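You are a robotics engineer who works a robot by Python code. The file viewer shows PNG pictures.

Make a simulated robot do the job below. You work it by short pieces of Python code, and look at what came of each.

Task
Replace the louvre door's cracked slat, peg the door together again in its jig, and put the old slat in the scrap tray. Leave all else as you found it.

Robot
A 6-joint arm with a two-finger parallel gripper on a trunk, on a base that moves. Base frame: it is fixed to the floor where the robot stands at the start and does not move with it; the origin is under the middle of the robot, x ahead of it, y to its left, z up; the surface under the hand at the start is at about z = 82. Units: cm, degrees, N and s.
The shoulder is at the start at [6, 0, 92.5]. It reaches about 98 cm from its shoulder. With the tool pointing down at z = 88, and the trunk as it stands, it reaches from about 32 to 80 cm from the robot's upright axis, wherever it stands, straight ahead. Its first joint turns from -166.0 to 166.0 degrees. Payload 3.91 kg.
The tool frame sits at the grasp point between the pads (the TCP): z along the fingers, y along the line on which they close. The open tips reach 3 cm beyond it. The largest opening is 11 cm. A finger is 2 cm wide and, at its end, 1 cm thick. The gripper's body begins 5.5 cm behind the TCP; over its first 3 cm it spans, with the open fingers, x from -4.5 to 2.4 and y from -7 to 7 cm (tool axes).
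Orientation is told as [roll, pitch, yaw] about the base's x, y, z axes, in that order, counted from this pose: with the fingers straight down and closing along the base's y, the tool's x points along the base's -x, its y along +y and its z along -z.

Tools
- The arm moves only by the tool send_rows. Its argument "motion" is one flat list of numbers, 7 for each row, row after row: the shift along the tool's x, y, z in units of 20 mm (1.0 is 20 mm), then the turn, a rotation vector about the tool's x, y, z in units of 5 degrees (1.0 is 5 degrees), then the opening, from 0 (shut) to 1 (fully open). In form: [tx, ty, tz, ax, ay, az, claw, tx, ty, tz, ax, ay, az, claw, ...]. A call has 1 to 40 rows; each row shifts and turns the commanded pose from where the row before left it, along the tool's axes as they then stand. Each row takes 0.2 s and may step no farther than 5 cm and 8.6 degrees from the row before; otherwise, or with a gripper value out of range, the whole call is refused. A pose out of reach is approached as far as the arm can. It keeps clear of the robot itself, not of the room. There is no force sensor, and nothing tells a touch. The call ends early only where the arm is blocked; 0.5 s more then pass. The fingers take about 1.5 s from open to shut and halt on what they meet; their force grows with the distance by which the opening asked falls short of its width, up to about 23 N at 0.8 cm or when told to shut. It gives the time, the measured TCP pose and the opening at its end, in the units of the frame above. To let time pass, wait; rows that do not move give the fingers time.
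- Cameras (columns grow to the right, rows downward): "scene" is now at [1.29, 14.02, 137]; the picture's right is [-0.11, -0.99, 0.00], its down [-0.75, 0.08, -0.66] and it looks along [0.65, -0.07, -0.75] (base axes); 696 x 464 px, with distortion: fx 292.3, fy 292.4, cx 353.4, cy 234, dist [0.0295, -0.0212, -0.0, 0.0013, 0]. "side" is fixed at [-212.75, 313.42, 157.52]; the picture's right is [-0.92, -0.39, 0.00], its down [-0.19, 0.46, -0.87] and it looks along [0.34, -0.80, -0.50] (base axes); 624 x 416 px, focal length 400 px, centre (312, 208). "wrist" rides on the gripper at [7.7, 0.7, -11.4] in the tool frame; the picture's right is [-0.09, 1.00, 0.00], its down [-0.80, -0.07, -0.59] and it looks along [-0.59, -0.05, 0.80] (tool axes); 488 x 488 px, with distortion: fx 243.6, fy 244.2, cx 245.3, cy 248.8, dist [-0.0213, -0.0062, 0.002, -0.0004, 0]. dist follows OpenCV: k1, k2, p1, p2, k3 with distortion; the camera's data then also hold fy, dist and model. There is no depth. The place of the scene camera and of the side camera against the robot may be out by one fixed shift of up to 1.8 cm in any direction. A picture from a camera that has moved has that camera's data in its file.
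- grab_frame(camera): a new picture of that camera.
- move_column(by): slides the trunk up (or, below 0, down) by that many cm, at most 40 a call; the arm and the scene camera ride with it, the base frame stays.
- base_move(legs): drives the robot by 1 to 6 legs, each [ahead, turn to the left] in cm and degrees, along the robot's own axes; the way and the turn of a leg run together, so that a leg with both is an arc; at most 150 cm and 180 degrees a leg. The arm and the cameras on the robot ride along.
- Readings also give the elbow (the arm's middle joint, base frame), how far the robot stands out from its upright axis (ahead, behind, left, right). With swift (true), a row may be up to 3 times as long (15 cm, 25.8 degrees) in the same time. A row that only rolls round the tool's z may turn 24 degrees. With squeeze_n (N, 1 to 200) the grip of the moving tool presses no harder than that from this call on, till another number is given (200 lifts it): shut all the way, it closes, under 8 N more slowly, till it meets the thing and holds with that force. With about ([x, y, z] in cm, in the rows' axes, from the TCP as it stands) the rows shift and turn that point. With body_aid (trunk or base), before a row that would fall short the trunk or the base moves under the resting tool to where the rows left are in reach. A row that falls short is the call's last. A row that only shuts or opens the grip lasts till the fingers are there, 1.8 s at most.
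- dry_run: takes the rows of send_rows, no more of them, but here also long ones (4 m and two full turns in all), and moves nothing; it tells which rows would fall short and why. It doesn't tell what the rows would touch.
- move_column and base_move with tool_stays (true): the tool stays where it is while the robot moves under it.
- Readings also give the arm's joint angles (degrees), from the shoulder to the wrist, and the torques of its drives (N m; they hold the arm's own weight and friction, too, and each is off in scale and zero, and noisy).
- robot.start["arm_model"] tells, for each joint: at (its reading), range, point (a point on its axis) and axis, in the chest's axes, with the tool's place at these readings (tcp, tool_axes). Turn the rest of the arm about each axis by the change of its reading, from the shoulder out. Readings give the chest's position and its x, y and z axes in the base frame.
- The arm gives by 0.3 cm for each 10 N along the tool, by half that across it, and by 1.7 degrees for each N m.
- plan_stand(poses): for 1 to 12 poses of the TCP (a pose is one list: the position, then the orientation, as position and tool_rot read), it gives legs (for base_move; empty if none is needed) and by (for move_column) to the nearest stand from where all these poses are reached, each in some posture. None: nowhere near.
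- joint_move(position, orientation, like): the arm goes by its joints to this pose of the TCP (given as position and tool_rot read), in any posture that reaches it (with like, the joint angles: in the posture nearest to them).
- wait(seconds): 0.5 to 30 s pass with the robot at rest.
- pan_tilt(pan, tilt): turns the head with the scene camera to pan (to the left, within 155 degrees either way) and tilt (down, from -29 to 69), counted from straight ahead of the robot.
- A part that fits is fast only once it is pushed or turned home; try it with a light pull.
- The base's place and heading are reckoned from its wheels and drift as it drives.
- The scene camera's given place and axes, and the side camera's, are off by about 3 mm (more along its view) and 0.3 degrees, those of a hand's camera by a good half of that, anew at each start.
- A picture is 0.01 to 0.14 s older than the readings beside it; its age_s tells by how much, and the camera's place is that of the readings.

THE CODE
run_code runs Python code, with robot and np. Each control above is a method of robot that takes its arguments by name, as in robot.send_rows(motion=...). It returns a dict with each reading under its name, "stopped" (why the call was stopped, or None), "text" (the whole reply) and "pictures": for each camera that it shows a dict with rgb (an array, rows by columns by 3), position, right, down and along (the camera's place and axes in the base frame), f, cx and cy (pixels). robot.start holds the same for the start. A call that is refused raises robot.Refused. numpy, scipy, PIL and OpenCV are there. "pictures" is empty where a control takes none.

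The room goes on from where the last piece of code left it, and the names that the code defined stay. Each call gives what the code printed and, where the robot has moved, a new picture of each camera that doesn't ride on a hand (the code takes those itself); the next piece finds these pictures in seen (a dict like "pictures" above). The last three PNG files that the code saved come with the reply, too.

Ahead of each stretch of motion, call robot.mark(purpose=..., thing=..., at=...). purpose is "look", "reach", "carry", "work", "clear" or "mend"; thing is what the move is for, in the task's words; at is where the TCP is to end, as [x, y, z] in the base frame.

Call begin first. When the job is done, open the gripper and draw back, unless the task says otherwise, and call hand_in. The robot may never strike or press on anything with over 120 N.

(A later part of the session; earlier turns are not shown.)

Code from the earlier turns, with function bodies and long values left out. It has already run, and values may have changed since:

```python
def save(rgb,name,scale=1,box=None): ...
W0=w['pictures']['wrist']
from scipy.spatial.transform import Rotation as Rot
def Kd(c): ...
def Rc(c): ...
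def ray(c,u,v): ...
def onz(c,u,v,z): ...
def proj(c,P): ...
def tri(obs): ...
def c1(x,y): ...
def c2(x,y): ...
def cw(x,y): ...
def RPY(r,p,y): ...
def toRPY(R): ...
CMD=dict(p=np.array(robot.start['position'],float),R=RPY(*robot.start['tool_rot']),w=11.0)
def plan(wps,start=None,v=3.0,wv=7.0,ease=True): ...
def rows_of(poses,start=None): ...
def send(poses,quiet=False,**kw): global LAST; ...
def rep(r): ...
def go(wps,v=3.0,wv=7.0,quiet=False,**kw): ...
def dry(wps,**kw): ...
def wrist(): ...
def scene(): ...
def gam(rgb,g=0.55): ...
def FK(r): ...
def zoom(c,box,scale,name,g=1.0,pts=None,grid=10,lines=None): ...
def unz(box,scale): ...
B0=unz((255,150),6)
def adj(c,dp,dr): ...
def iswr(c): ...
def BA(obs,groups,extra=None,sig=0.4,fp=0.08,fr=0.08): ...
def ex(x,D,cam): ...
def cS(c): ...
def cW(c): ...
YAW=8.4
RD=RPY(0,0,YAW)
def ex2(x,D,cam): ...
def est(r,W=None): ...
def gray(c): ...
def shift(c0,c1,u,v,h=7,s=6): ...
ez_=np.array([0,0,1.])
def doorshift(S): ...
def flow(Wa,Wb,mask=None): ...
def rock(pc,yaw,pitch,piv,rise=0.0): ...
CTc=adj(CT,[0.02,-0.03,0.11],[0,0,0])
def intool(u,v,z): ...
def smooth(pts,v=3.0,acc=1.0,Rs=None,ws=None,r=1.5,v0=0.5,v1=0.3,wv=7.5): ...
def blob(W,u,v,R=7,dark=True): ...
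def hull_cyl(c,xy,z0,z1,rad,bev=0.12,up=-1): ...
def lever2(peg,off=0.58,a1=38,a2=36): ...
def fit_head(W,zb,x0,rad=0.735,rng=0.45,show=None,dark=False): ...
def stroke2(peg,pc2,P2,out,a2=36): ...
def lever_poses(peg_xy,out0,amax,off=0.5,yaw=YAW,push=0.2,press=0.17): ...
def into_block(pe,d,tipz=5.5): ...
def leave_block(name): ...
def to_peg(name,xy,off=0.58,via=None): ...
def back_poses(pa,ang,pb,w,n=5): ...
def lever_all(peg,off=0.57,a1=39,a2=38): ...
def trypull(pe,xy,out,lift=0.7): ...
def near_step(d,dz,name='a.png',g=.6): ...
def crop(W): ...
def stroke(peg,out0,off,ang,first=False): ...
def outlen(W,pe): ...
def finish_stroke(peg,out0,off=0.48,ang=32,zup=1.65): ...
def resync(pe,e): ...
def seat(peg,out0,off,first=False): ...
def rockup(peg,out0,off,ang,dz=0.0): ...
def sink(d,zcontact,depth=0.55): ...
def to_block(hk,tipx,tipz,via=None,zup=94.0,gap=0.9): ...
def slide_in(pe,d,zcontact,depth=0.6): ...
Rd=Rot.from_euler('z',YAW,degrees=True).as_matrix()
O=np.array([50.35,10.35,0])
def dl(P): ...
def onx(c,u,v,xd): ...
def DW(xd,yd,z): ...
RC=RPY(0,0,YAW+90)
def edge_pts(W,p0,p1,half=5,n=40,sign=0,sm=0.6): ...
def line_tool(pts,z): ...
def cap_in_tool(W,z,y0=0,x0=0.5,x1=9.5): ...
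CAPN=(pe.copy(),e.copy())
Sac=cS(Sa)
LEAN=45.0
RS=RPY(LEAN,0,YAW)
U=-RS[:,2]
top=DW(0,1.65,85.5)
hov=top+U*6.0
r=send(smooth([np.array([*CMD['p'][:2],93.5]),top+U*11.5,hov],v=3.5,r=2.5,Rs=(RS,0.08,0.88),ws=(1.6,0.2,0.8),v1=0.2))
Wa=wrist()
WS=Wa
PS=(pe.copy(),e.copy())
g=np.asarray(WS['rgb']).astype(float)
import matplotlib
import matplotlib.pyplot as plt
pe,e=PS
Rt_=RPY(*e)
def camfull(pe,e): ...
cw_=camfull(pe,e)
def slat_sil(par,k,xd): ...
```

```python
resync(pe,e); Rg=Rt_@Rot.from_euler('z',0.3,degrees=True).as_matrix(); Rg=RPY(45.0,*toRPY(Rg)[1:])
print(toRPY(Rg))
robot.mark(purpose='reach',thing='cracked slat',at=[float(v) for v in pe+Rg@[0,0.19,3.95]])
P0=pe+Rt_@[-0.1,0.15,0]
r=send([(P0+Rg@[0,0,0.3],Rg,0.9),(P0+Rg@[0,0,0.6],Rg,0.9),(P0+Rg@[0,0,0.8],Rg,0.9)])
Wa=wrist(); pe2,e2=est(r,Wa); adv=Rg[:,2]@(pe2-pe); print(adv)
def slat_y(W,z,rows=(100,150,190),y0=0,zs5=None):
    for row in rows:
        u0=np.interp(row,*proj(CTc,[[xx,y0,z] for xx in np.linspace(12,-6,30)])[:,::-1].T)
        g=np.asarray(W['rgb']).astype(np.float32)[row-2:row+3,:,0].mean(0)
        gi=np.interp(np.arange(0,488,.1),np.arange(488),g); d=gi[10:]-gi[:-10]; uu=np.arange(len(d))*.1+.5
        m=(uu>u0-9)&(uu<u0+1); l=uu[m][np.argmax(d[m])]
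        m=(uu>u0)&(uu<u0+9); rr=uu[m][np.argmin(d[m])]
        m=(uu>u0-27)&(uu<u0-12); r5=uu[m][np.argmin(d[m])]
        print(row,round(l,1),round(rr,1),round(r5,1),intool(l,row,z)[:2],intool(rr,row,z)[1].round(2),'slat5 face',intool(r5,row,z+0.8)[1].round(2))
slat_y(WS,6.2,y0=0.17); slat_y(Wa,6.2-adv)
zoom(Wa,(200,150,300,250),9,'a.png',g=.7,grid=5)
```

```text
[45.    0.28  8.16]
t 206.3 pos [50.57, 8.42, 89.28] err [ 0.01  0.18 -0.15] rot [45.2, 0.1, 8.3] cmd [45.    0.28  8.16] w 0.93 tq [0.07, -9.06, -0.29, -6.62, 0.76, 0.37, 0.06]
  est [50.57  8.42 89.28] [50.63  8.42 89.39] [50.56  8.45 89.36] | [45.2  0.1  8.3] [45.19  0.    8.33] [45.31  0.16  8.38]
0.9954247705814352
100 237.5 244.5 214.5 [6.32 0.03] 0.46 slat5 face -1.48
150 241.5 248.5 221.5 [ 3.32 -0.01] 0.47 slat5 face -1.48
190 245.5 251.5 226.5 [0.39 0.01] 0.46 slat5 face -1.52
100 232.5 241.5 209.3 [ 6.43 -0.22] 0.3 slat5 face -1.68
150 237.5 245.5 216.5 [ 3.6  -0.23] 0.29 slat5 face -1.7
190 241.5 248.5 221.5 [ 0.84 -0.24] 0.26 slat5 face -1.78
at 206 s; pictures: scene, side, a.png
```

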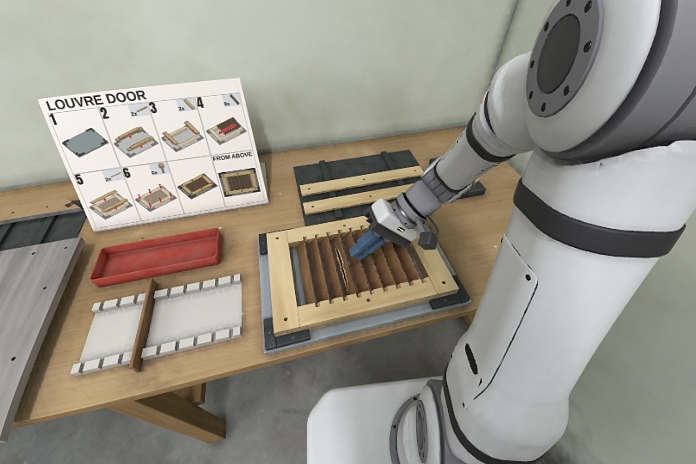

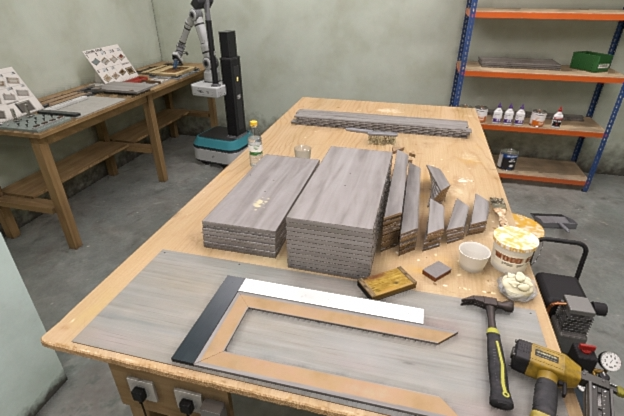

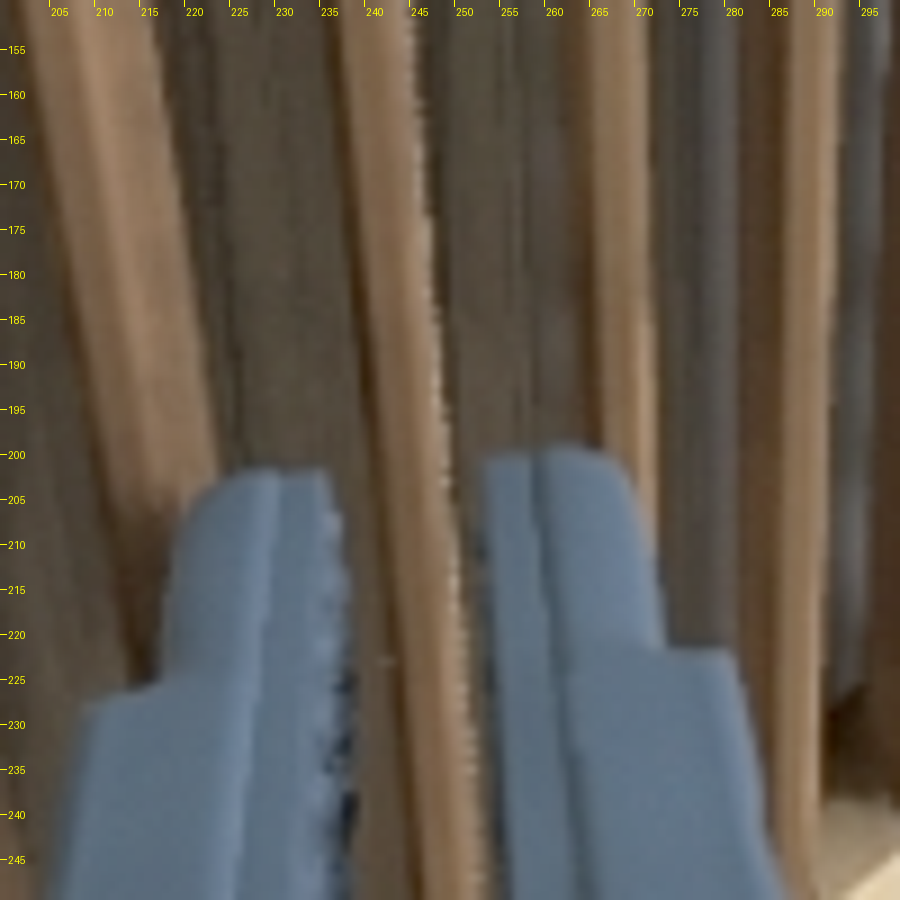

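```python
q=CMD['p'].copy(); go_=3.92-adv
r=send([(q+Rg@[0,-0.02,go_*t],Rg,0.9) for t in (0.15,0.35,0.58,0.78,0.92,1.0)])
Wb=wrist(); pe3,e3=est(r,Wb); print('advance',Rg.T@(pe3-pe))
zoom(Wb,(200,150,300,250),7,'a.png',g=.7,grid=5)
if Rg[:,2]@(pe3-pe)>3.6:
    r=send([(CMD['p'],Rg,0)])
    Wc=wrist(); pe4,e4=est(r,Wc); GRIP_OLD=(pe4.copy(),e4.copy()); WG=Wc
    zoom(Wc,(200,150,300,250),7,'b.png',g=.7,grid=5)
    save(gam(Wc['rgb'][:300],.8),'c.png',2.5)
```

```text
t 208.0 pos [50.33, 10.47, 87.37] err [0.07 0.2  0.02] rot [45.2, 0.1, 8.3] cmd [45.    0.28  8.16] w 0.93 tq [0.46, -9.32, -0.26, -6.13, 0.71, 0.35, 0.08]
  est [50.33 10.47 87.37] [50.36 10.45 87.34] [50.4  10.15 87.29] | [45.2  0.1  8.3] [45.21  0.11  8.39] [45.3   0.14  8.25]
advance [-0.22  0.17  3.79]
t 208.9 pos [50.35, 10.49, 87.36] err [0.09 0.22 0.01] rot [44.7, 0.2, 8.2] cmd [45.    0.28  8.16] w 0.46 tq [0.37, -8.98, -0.29, -6.4, 0.75, 0.52, 0.03]
  est [50.35 10.49 87.36] [50.4  10.43 87.37] [50.35 10.32 87.3 ] | [44.7  0.2  8.2] [44.68  0.17  8.38] [44.78  0.27  8.39]
at 209 s; pictures: scene, side, a.png, b.png, c.png
```

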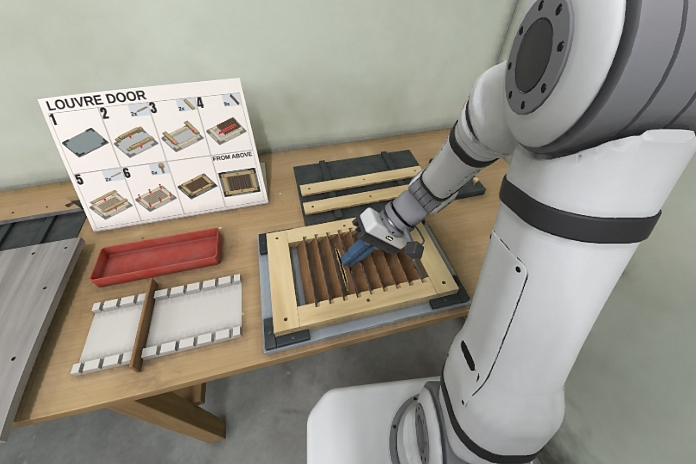

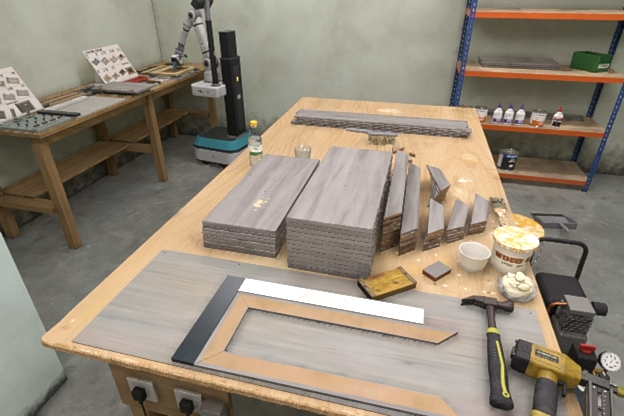

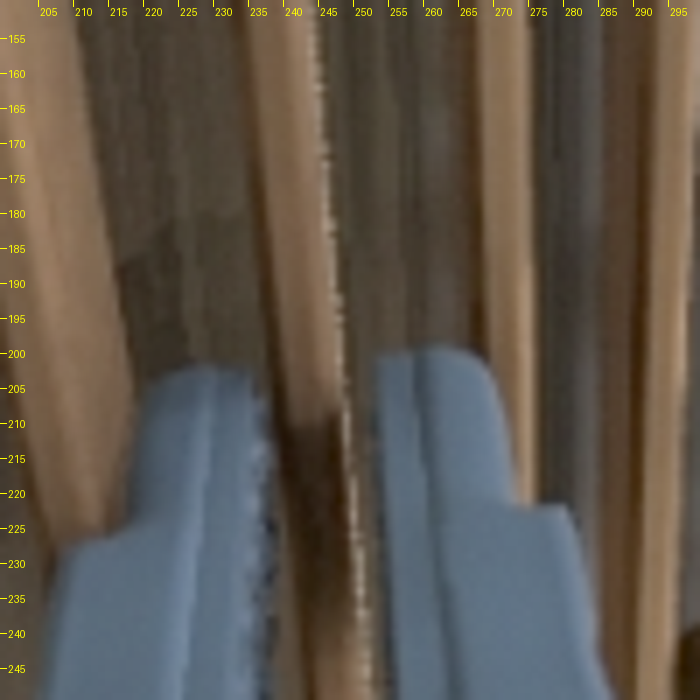

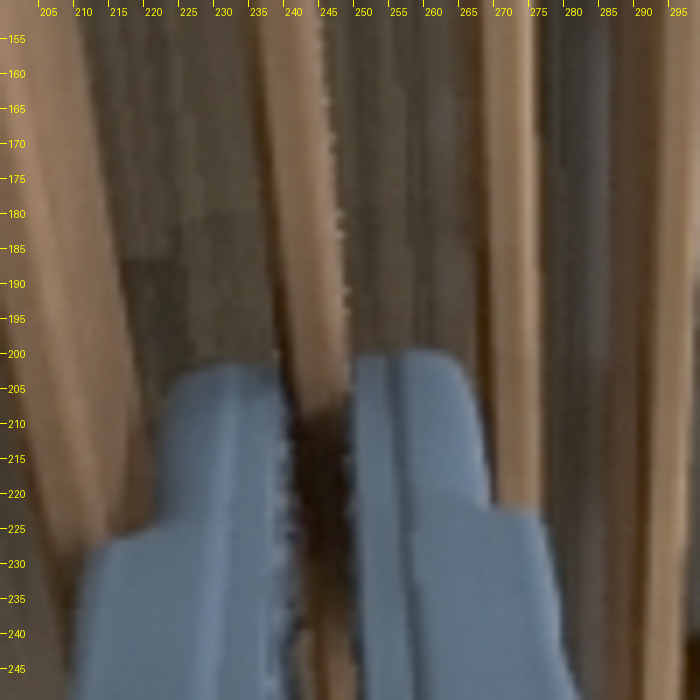

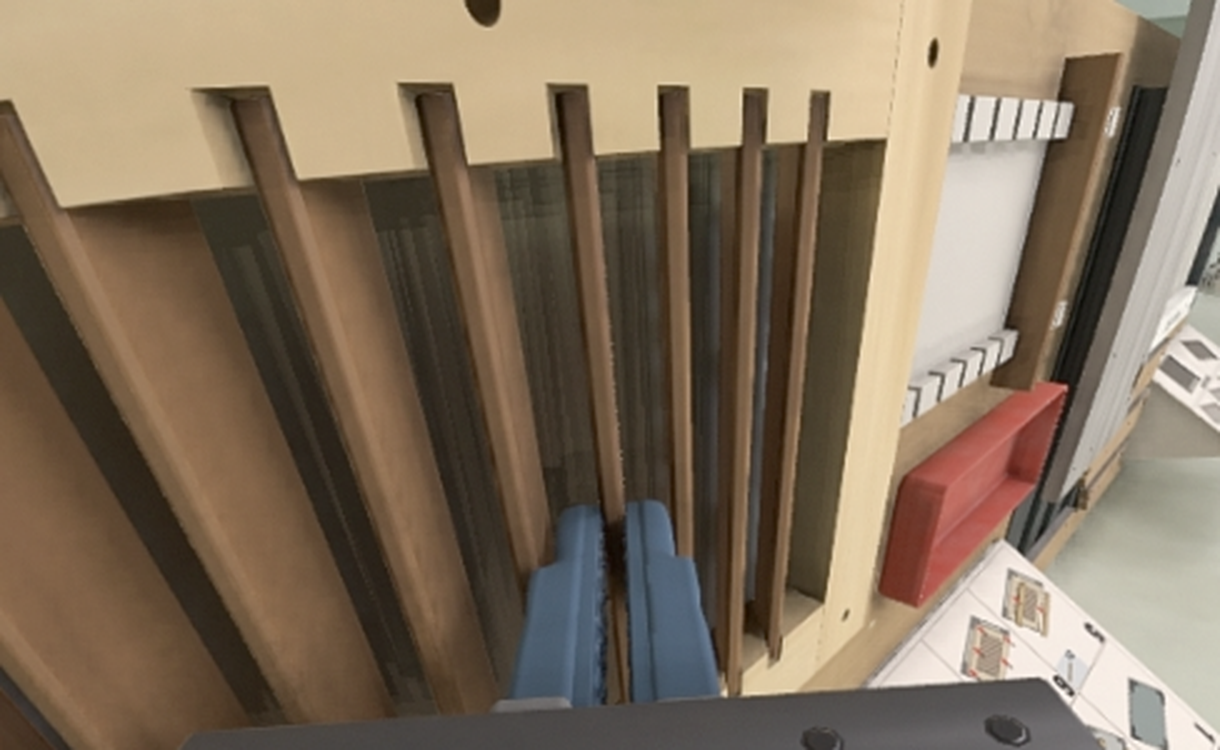

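```python
robot.mark(purpose='work',thing='cracked slat',at=[float(v) for v in pe4+Rg@[0,0,-5.5]])
S_a=scene()
q=CMD['p'].copy()
r=send([(q+Rg@[0,-0.03,-t],Rg,0) for t in (0.25,0.6,1.0)])
Wd=wrist(); pe5,e5=est(r,Wd); S_b=scene()
save(gam(Wd['rgb'][:300],.8),'a.png',2.5)
def frame_shift(Sa_,Sb_):
    for n,P in dict(NL=DW(-10,15.8,85.92),NM=DW(-10.05,0,85.92),NR=DW(-10,-15.7,85.92),FL=DW(10.2,15.65,85.92),FM=DW(10.1,-0.1,85.92),FR=DW(10,-15.9,85.92)).items():
        print(n,*shift(Sa_,Sb_,*proj(cS(Sa_),P)[0],h=5,s=4),end=' | ')
    print()
frame_shift(S_a,S_b)
```

```text
t 210.0 pos [50.64, 9.71, 87.99] err [ 0.28  0.16 -0.05] rot [44.7, 0.2, 8.2] cmd [45.    0.28  8.16] w 0.46 tq [0.09, -9.58, -0.3, -7.03, 0.46, 0.45, 0.11]
  est [50.64  9.71 87.99] [50.54  9.76 87.94] [50.42  9.59 87.97] | [44.7  0.2  8.2] [44.75  0.21  8.28] [44.83  0.22  8.38]
NL [0. 0.] 1.0 | NM [0. 0.] 0.99 | NR [0. 0.] 1.0 | FL [0.12 0.  ] 0.99 | FM [ 0.12 -0.12] 0.89 | FR [ 4.   -3.38] 0.99 |
at 210 s; pictures: scene, side, a.png
```

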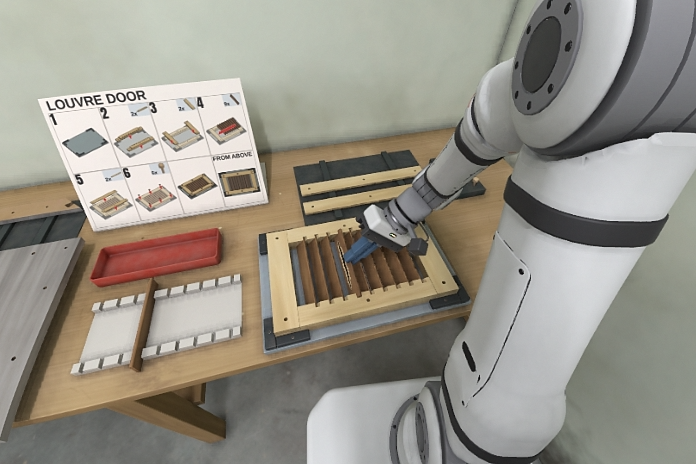

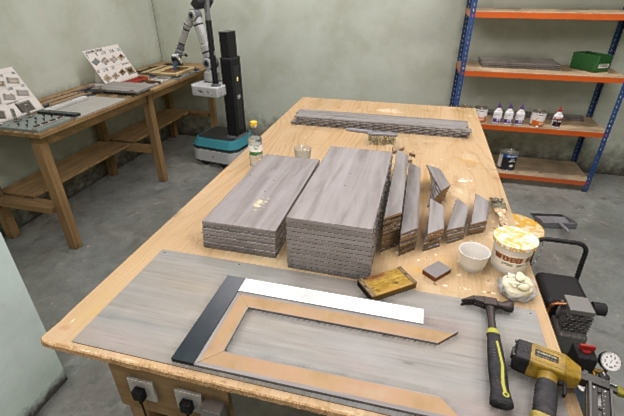

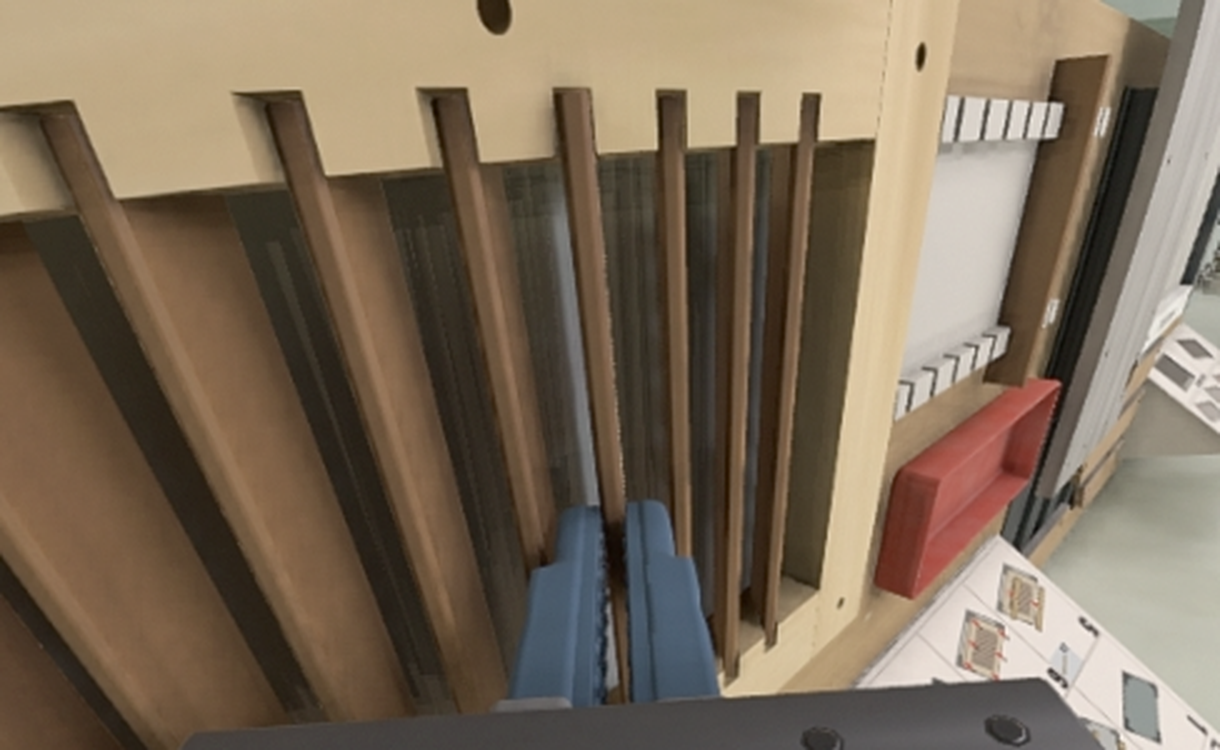

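```python
r=send([(q+Rg@[0,-0.03,-t],Rg,0) for t in (1.5,2.1,2.7,3.3,4.0,4.6)])
We=wrist(); pe6,e6=est(r,We); S_c=scene(); frame_shift(S_a,S_c)
save(gam(We['rgb'][:300],.8),'a.png',2.5)
T8=unz((80,220),8); w3=unz((0,0),3)
cws=camfull(*PS)
for n,a,b in (('nearR',(1088,290),(1060,548)),('farR',(1100,67),(1075,690)),('nearL',(85,470),(1243,450))):
    print(n,tri([(Sac,*T8(*a)),(cws,*w3(*b))]))
for n,a in dict(nl=(83,471),nr=(1090,289),fr=(1103,66),fl=(178,229)).items(): print(n,dl(onz(Sac,*T8(*a),85.3)))
print('floor',dl(onz(Sac,*T8(1115,352),82.3)),dl(onz(Sac,*T8(155,537),82.3)))
R10=unz((115,270),10)
print('slat top near',tri([(Sac,*R10(160,966)),(cW(W0),*B0(944,133)),(cws,*w3(1287,82))]))
print('slat far',dl(onz(Sac,*R10(365,80),85.3)),'near',dl(onz(Sac,*R10(160,966),85.3)))
print('slat bottom near',tri([(Sac,*R10(255,1018)),(cW(W0),*B0(862,96)),(cws,*w3(1229,87))]))
```

```text
t 211.5 pos [50.92, 7.07, 90.49] err [ 0.18  0.04 -0.09] rot [44.7, 0.1, 8.2] cmd [45.    0.28  8.16] w 0.46 tq [0.29, -9.03, -0.19, -6.93, 0.6, 0.42, 0.09]
  est [50.92  7.07 90.49] [50.89  7.08 90.45] [50.93  7.03 90.38] | [44.7  0.1  8.2] [44.65  0.1   8.33] [44.83  0.19  8.39]
NL [0. 0.] 1.0 | NM [0. 0.] 0.93 | NR [0. 0.] 1.0 | FL [-0.12  0.  ] 0.99 | FM [-0.25  0.12] 0.33 | FR [4.   3.12] 0.4 | 
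nearR (array([55.68, 41.26, 82.79]), [array([0.5, 4.2]), array([2.6, 5. ])])
farR (array([63.27, 41.74, 84.98]), [array([-0.1,  0.9]), array([0.5, 1.1])])
nearL (array([51.63, 64.81, 84.95]), [array([0.1, 1.6]), array([0.7, 1.4])])
nl [ 9.34 53.58 85.3 ]
nr [ 8.9  28.97 85.3 ]
fr [17.37 28.96 85.3 ]
fl [17.44 53.47 85.3 ]
floor [ 9.01 29.31 82.3 ] [ 9.21 53.63 82.3 ]
slat top near (array([32.94, 50.08, 84.92]), [array([0.1, 0.9]), array([-0.2,  0.3]), array([0.3, 0.9])])
slat far [ 6.42 41.51 85.3 ] near [-11.43  41.67  85.3 ]
slat bottom near (array([32.94, 49.85, 82.34]), [array([0.4, 0.3]), array([ 0.2, -0.6]), array([0.4, 0.9])])
at 212 s; pictures: scene, side, a.png
```

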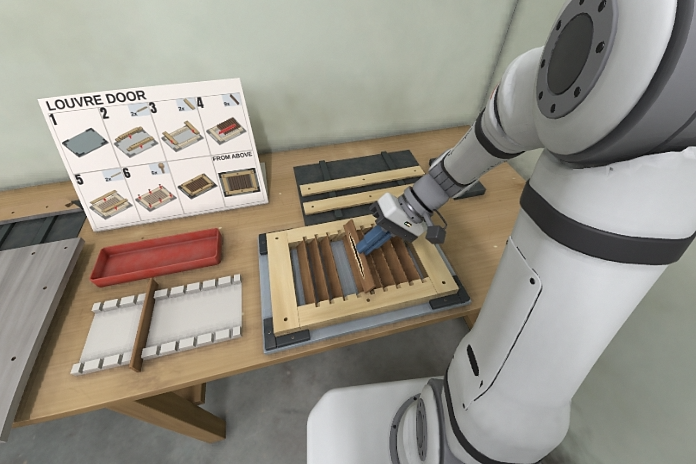

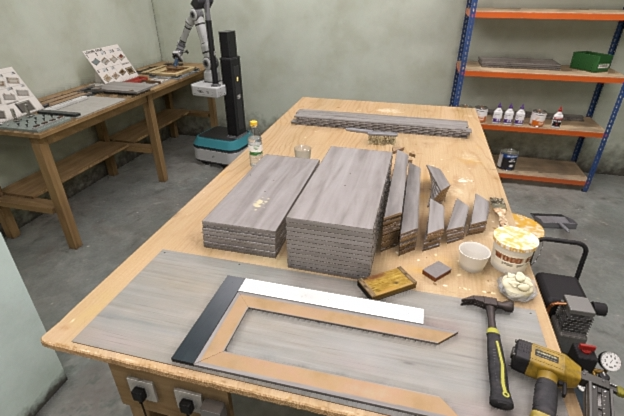

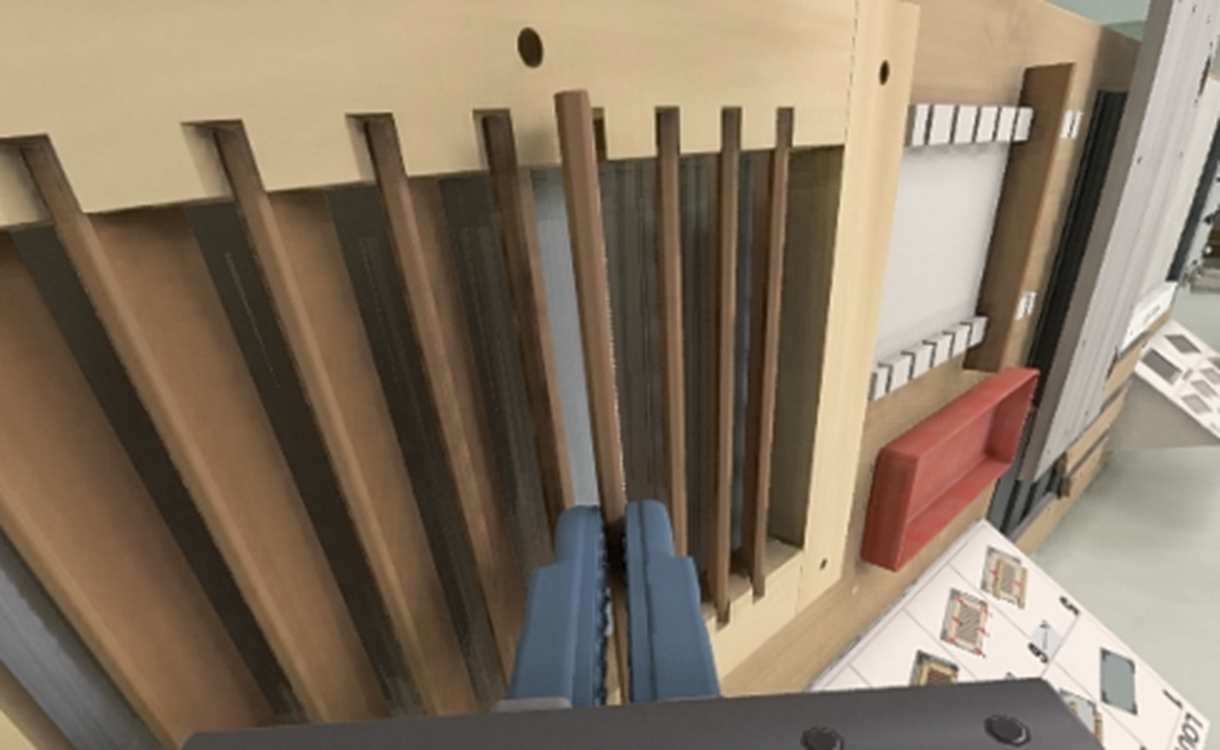

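```python
RT=RPY(30,0,YAW-90)
bot=DW(14.6,41.3,82.85); tcp=bot-RT[:,2]*5.2
print(tcp,dry([(CMD['p']+4*ez_,Rg,0),(tcp+8*ez_,RT,0),(tcp,RT,0)]))
resync(pe6,e6)
robot.mark(purpose='carry',thing='cracked slat',at=[float(v) for v in tcp])
r=send(smooth([CMD['p']+[0,-1.0,4.5],tcp+8.5*ez_,tcp+1.2*ez_],v=3.8,r=3,Rs=(RT,0.1,0.88),v1=0.3))
Wa=wrist(); pe,e=est(r,Wa); Sa=scene()
save(gam(Wa['rgb'][:300],.8),'a.png',2.5)
```

```text
[56.19 52.96 87.35] every row is in reach
t 216.0 pos [56.17, 53.1, 88.85] err [-0.02  0.14  0.3 ] rot [29.9, 0.2, -81.6] cmd [ 30.    0.  -81.6] w 0.46 tq [0.06, -17.5, -0.36, -9.47, -0.45, -0.12, 0.03]
  est [56.17 53.1  88.85] [56.07 53.08 88.85] [56.02 52.88 88.71] | [ 29.9   0.2 -81.6] [ 29.93   0.24 -81.56] [ 30.1    0.19 -81.58]
at 216 s; pictures: scene, side, a.png
```

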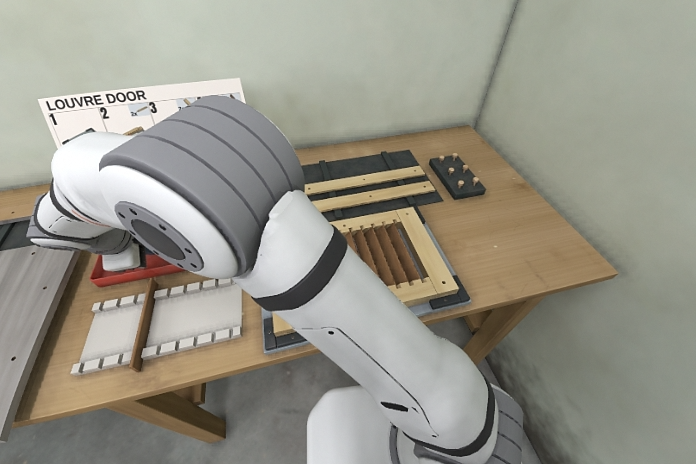

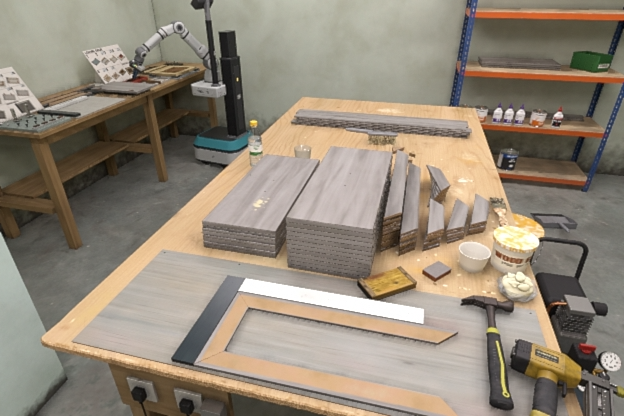

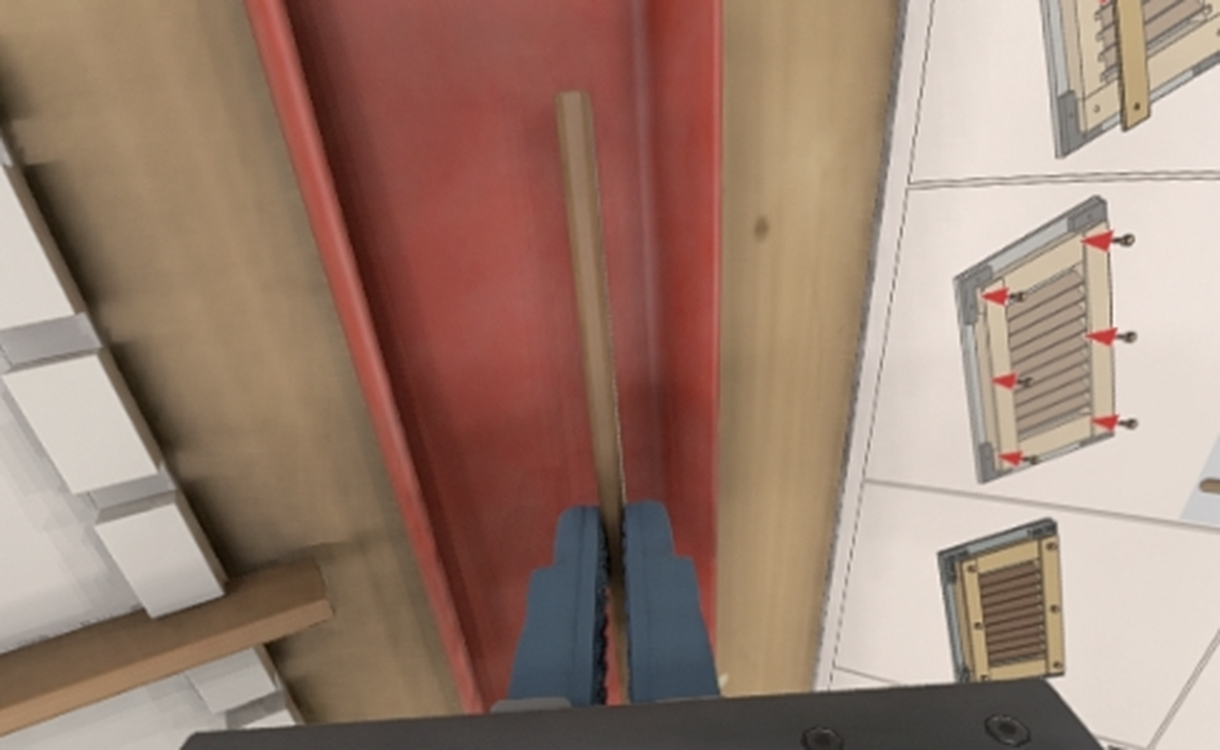

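```python
q=CMD['p']-1.55*ez_
r=send([(CMD['p']-0.7*ez_,RT,0),(CMD['p']-1.25*ez_,RT,0),(q,RT,0)])
pe,e=est(r)
robot.mark(purpose='clear',thing='cracked slat',at=[float(v) for v in q-RT[:,2]*4])
r=send([(q,RT,2.4),(q-RT[:,2]*0.4,RT,2.6),(q-RT[:,2]*1.2,RT,2.6),(q-RT[:,2]*2.6,RT,2.6)],quiet=True)
Wa=wrist(); pe,e=est(r,Wa); resync(pe,e)
t=DW(-2.5,41.6,0)
robot.mark(purpose='reach',thing='new slat',at=[float(t[0]),float(t[1]),87.5])
r=send(smooth([CMD['p']-RT[:,2]*4.5,t+94*ez_,t+90.0*ez_],v=3.5,r=2.5,Rs=(RD,0.1,0.9),ws=(2.0,),v0=1.0,v1=0.2))
Wb=wrist(); pe,e=est(r,Wb)
save(gam(Wa['rgb'][:300],.8),'b.png',2)
save(gam(Wb['rgb'][:300],.8),'a.png',3)
```

```text
t 217.0 pos [56.4, 53.02, 87.33] err [0.21 0.06 0.33] rot [29.9, 0.1, -81.6] cmd [ 30.    0.  -81.6] w 0.46 tq [-0.08, -17.99, -0.2, -9.65, -0.46, -0.18, 0.07]
  est [56.4  53.02 87.33] [56.21 53.09 87.27] | [ 29.9   0.1 -81.6] [ 29.9    0.08 -81.51]
  est [55.03 52.87 89.44] [55.01 52.78 89.53] [54.96 52.73 89.52] | [ 29.9   0.1 -81.6] [ 29.91   0.11 -81.61] [ 29.95   0.21 -81.6 ]
t 222.7 pos [41.61, 51.17, 90.01] err [-0.19  0.03  0.01] rot [0.2, 0.1, 8.3] cmd [0.  0.  8.4] w 2.07 tq [0.1, -15.63, -0.22, -8.96, 0.01, -0.1, 0.07]
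  est [41.61 51.17 90.01] [41.67 51.17 90.09] [41.73 51.14 90.  ] | [0.2 0.1 8.3] [0.28 0.23 8.4 ] [0.29 0.26 8.26]
at 223 s; pictures: scene, side, b.png, a.png
```

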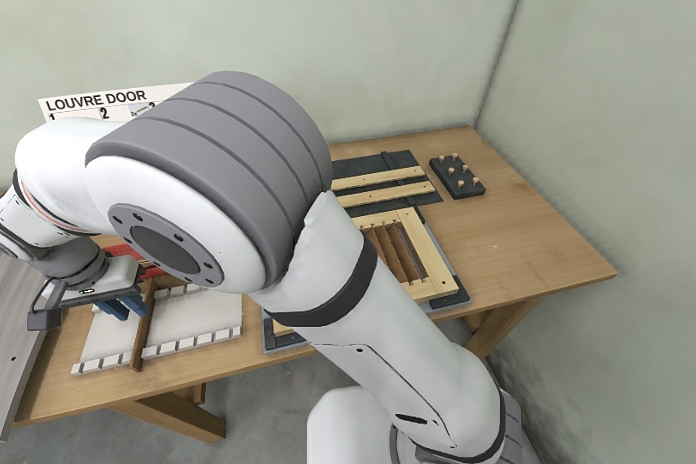

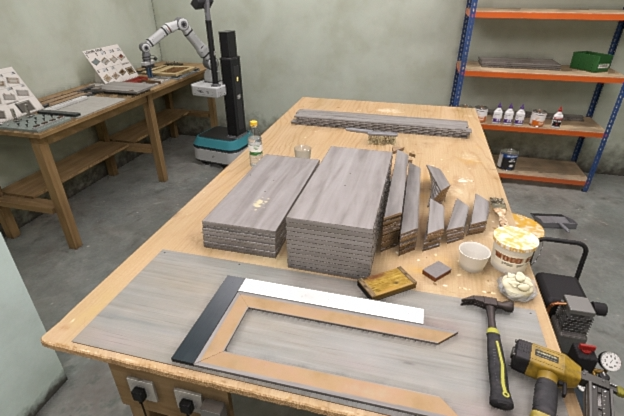

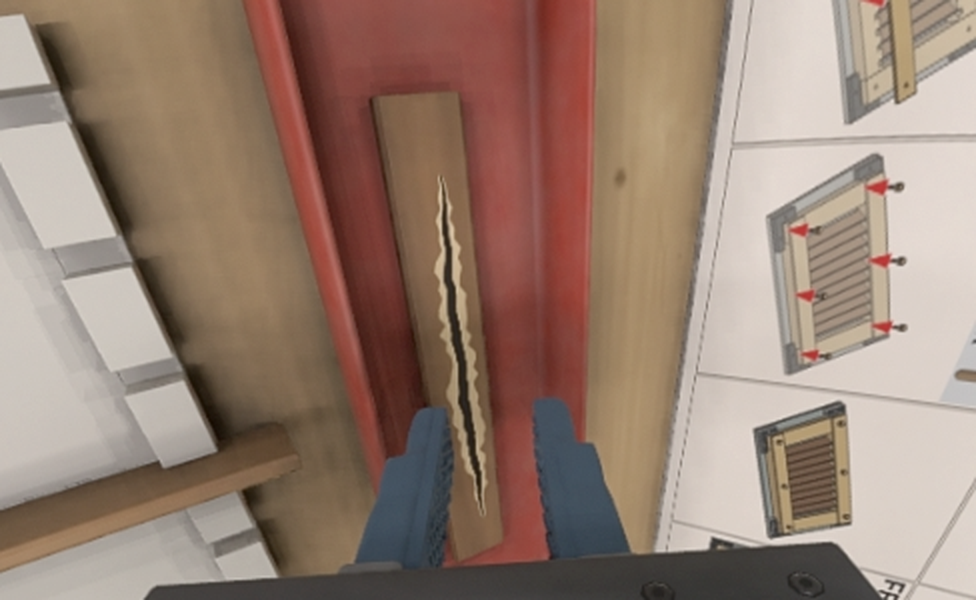

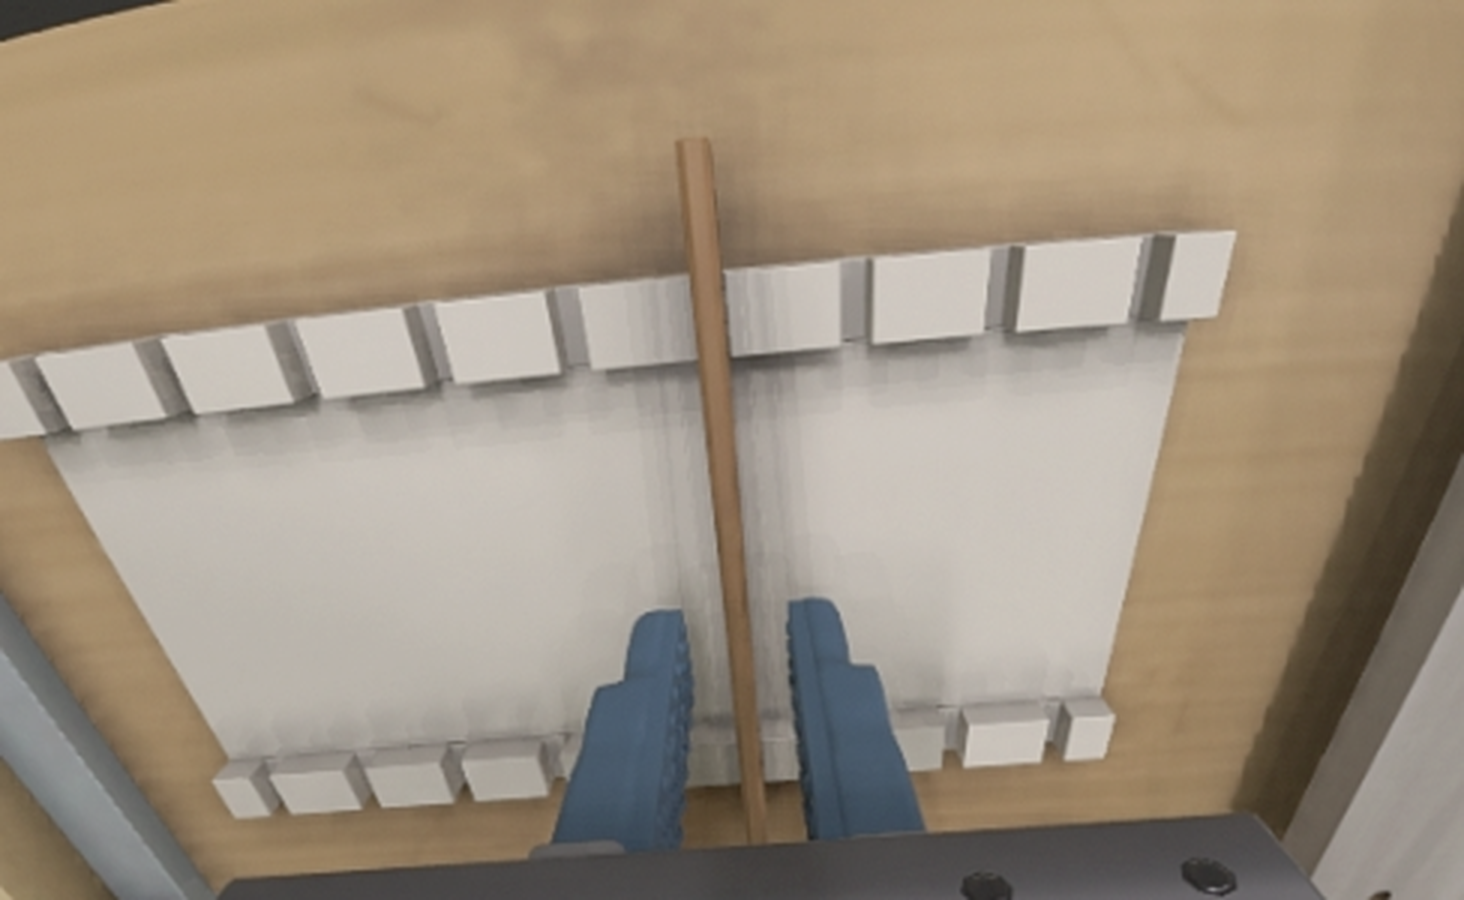

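```python
W=wrist(); save(gam(W['rgb'],.8),'a.png',2)
S=scene(); save(S['rgb'],'b.png',2)
```

```text
at 223 s; pictures: a.png, b.png
```

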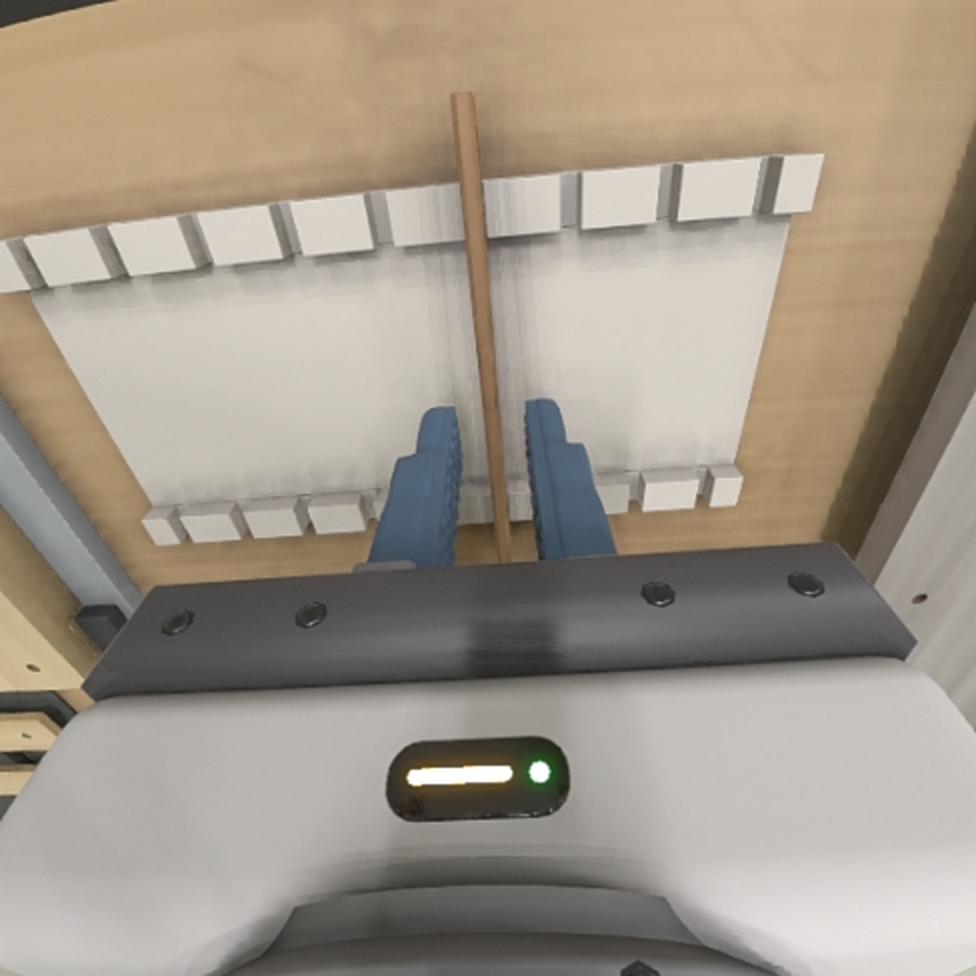

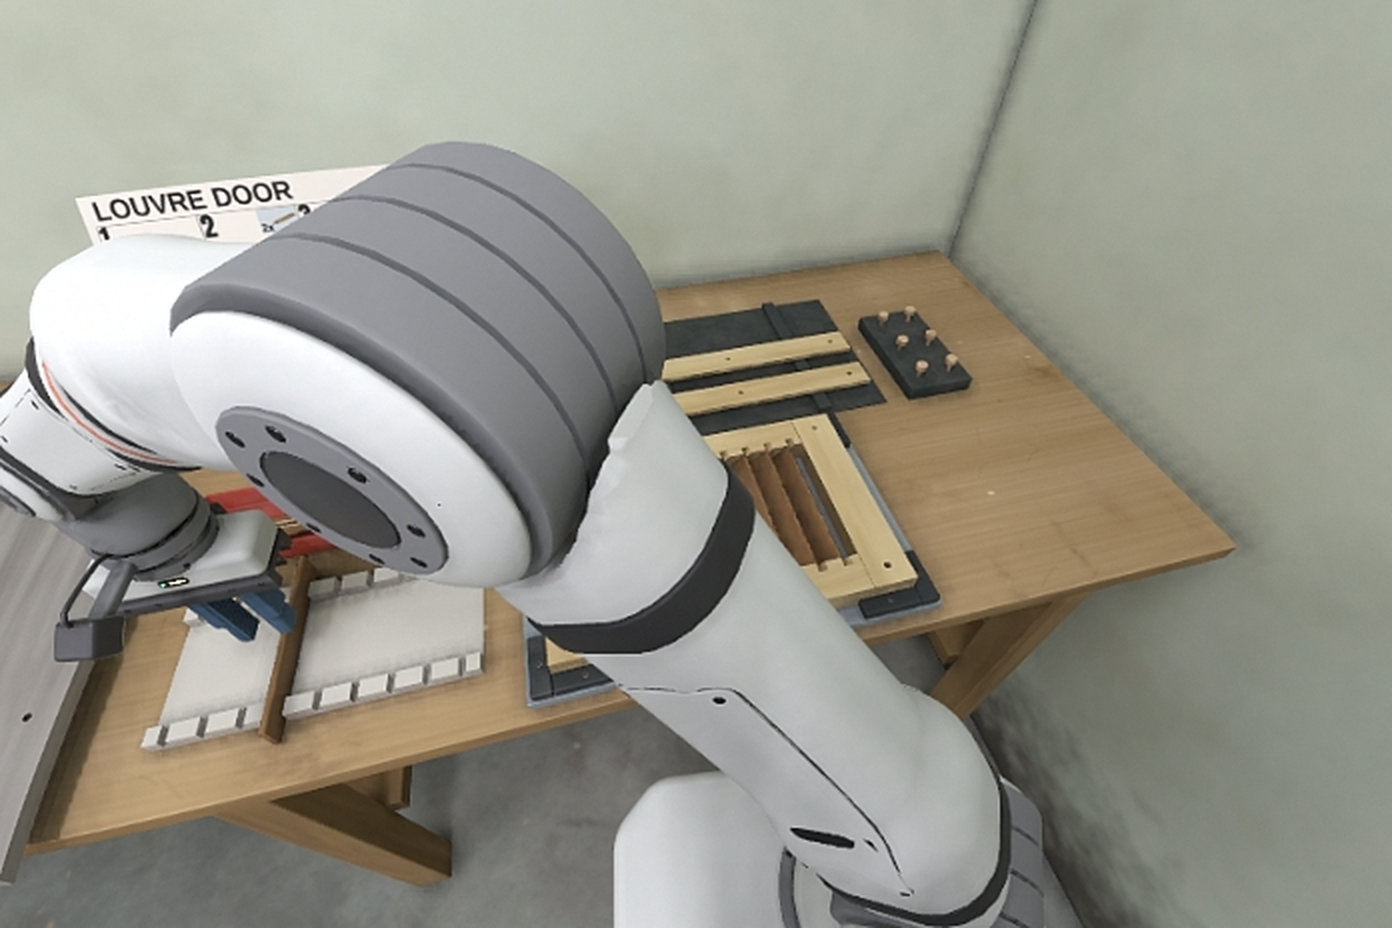

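```python
zoom(S,(115,335,165,380),20,'a.png',g=.7,grid=5)
zoom(S,(130,268,175,310),20,'c.png',g=.6,grid=5)
zoom(W,(215,35,255,75),22,'b.png',g=.8,grid=5)
```

```text
at 223 s; pictures: a.png, c.png, b.png
```

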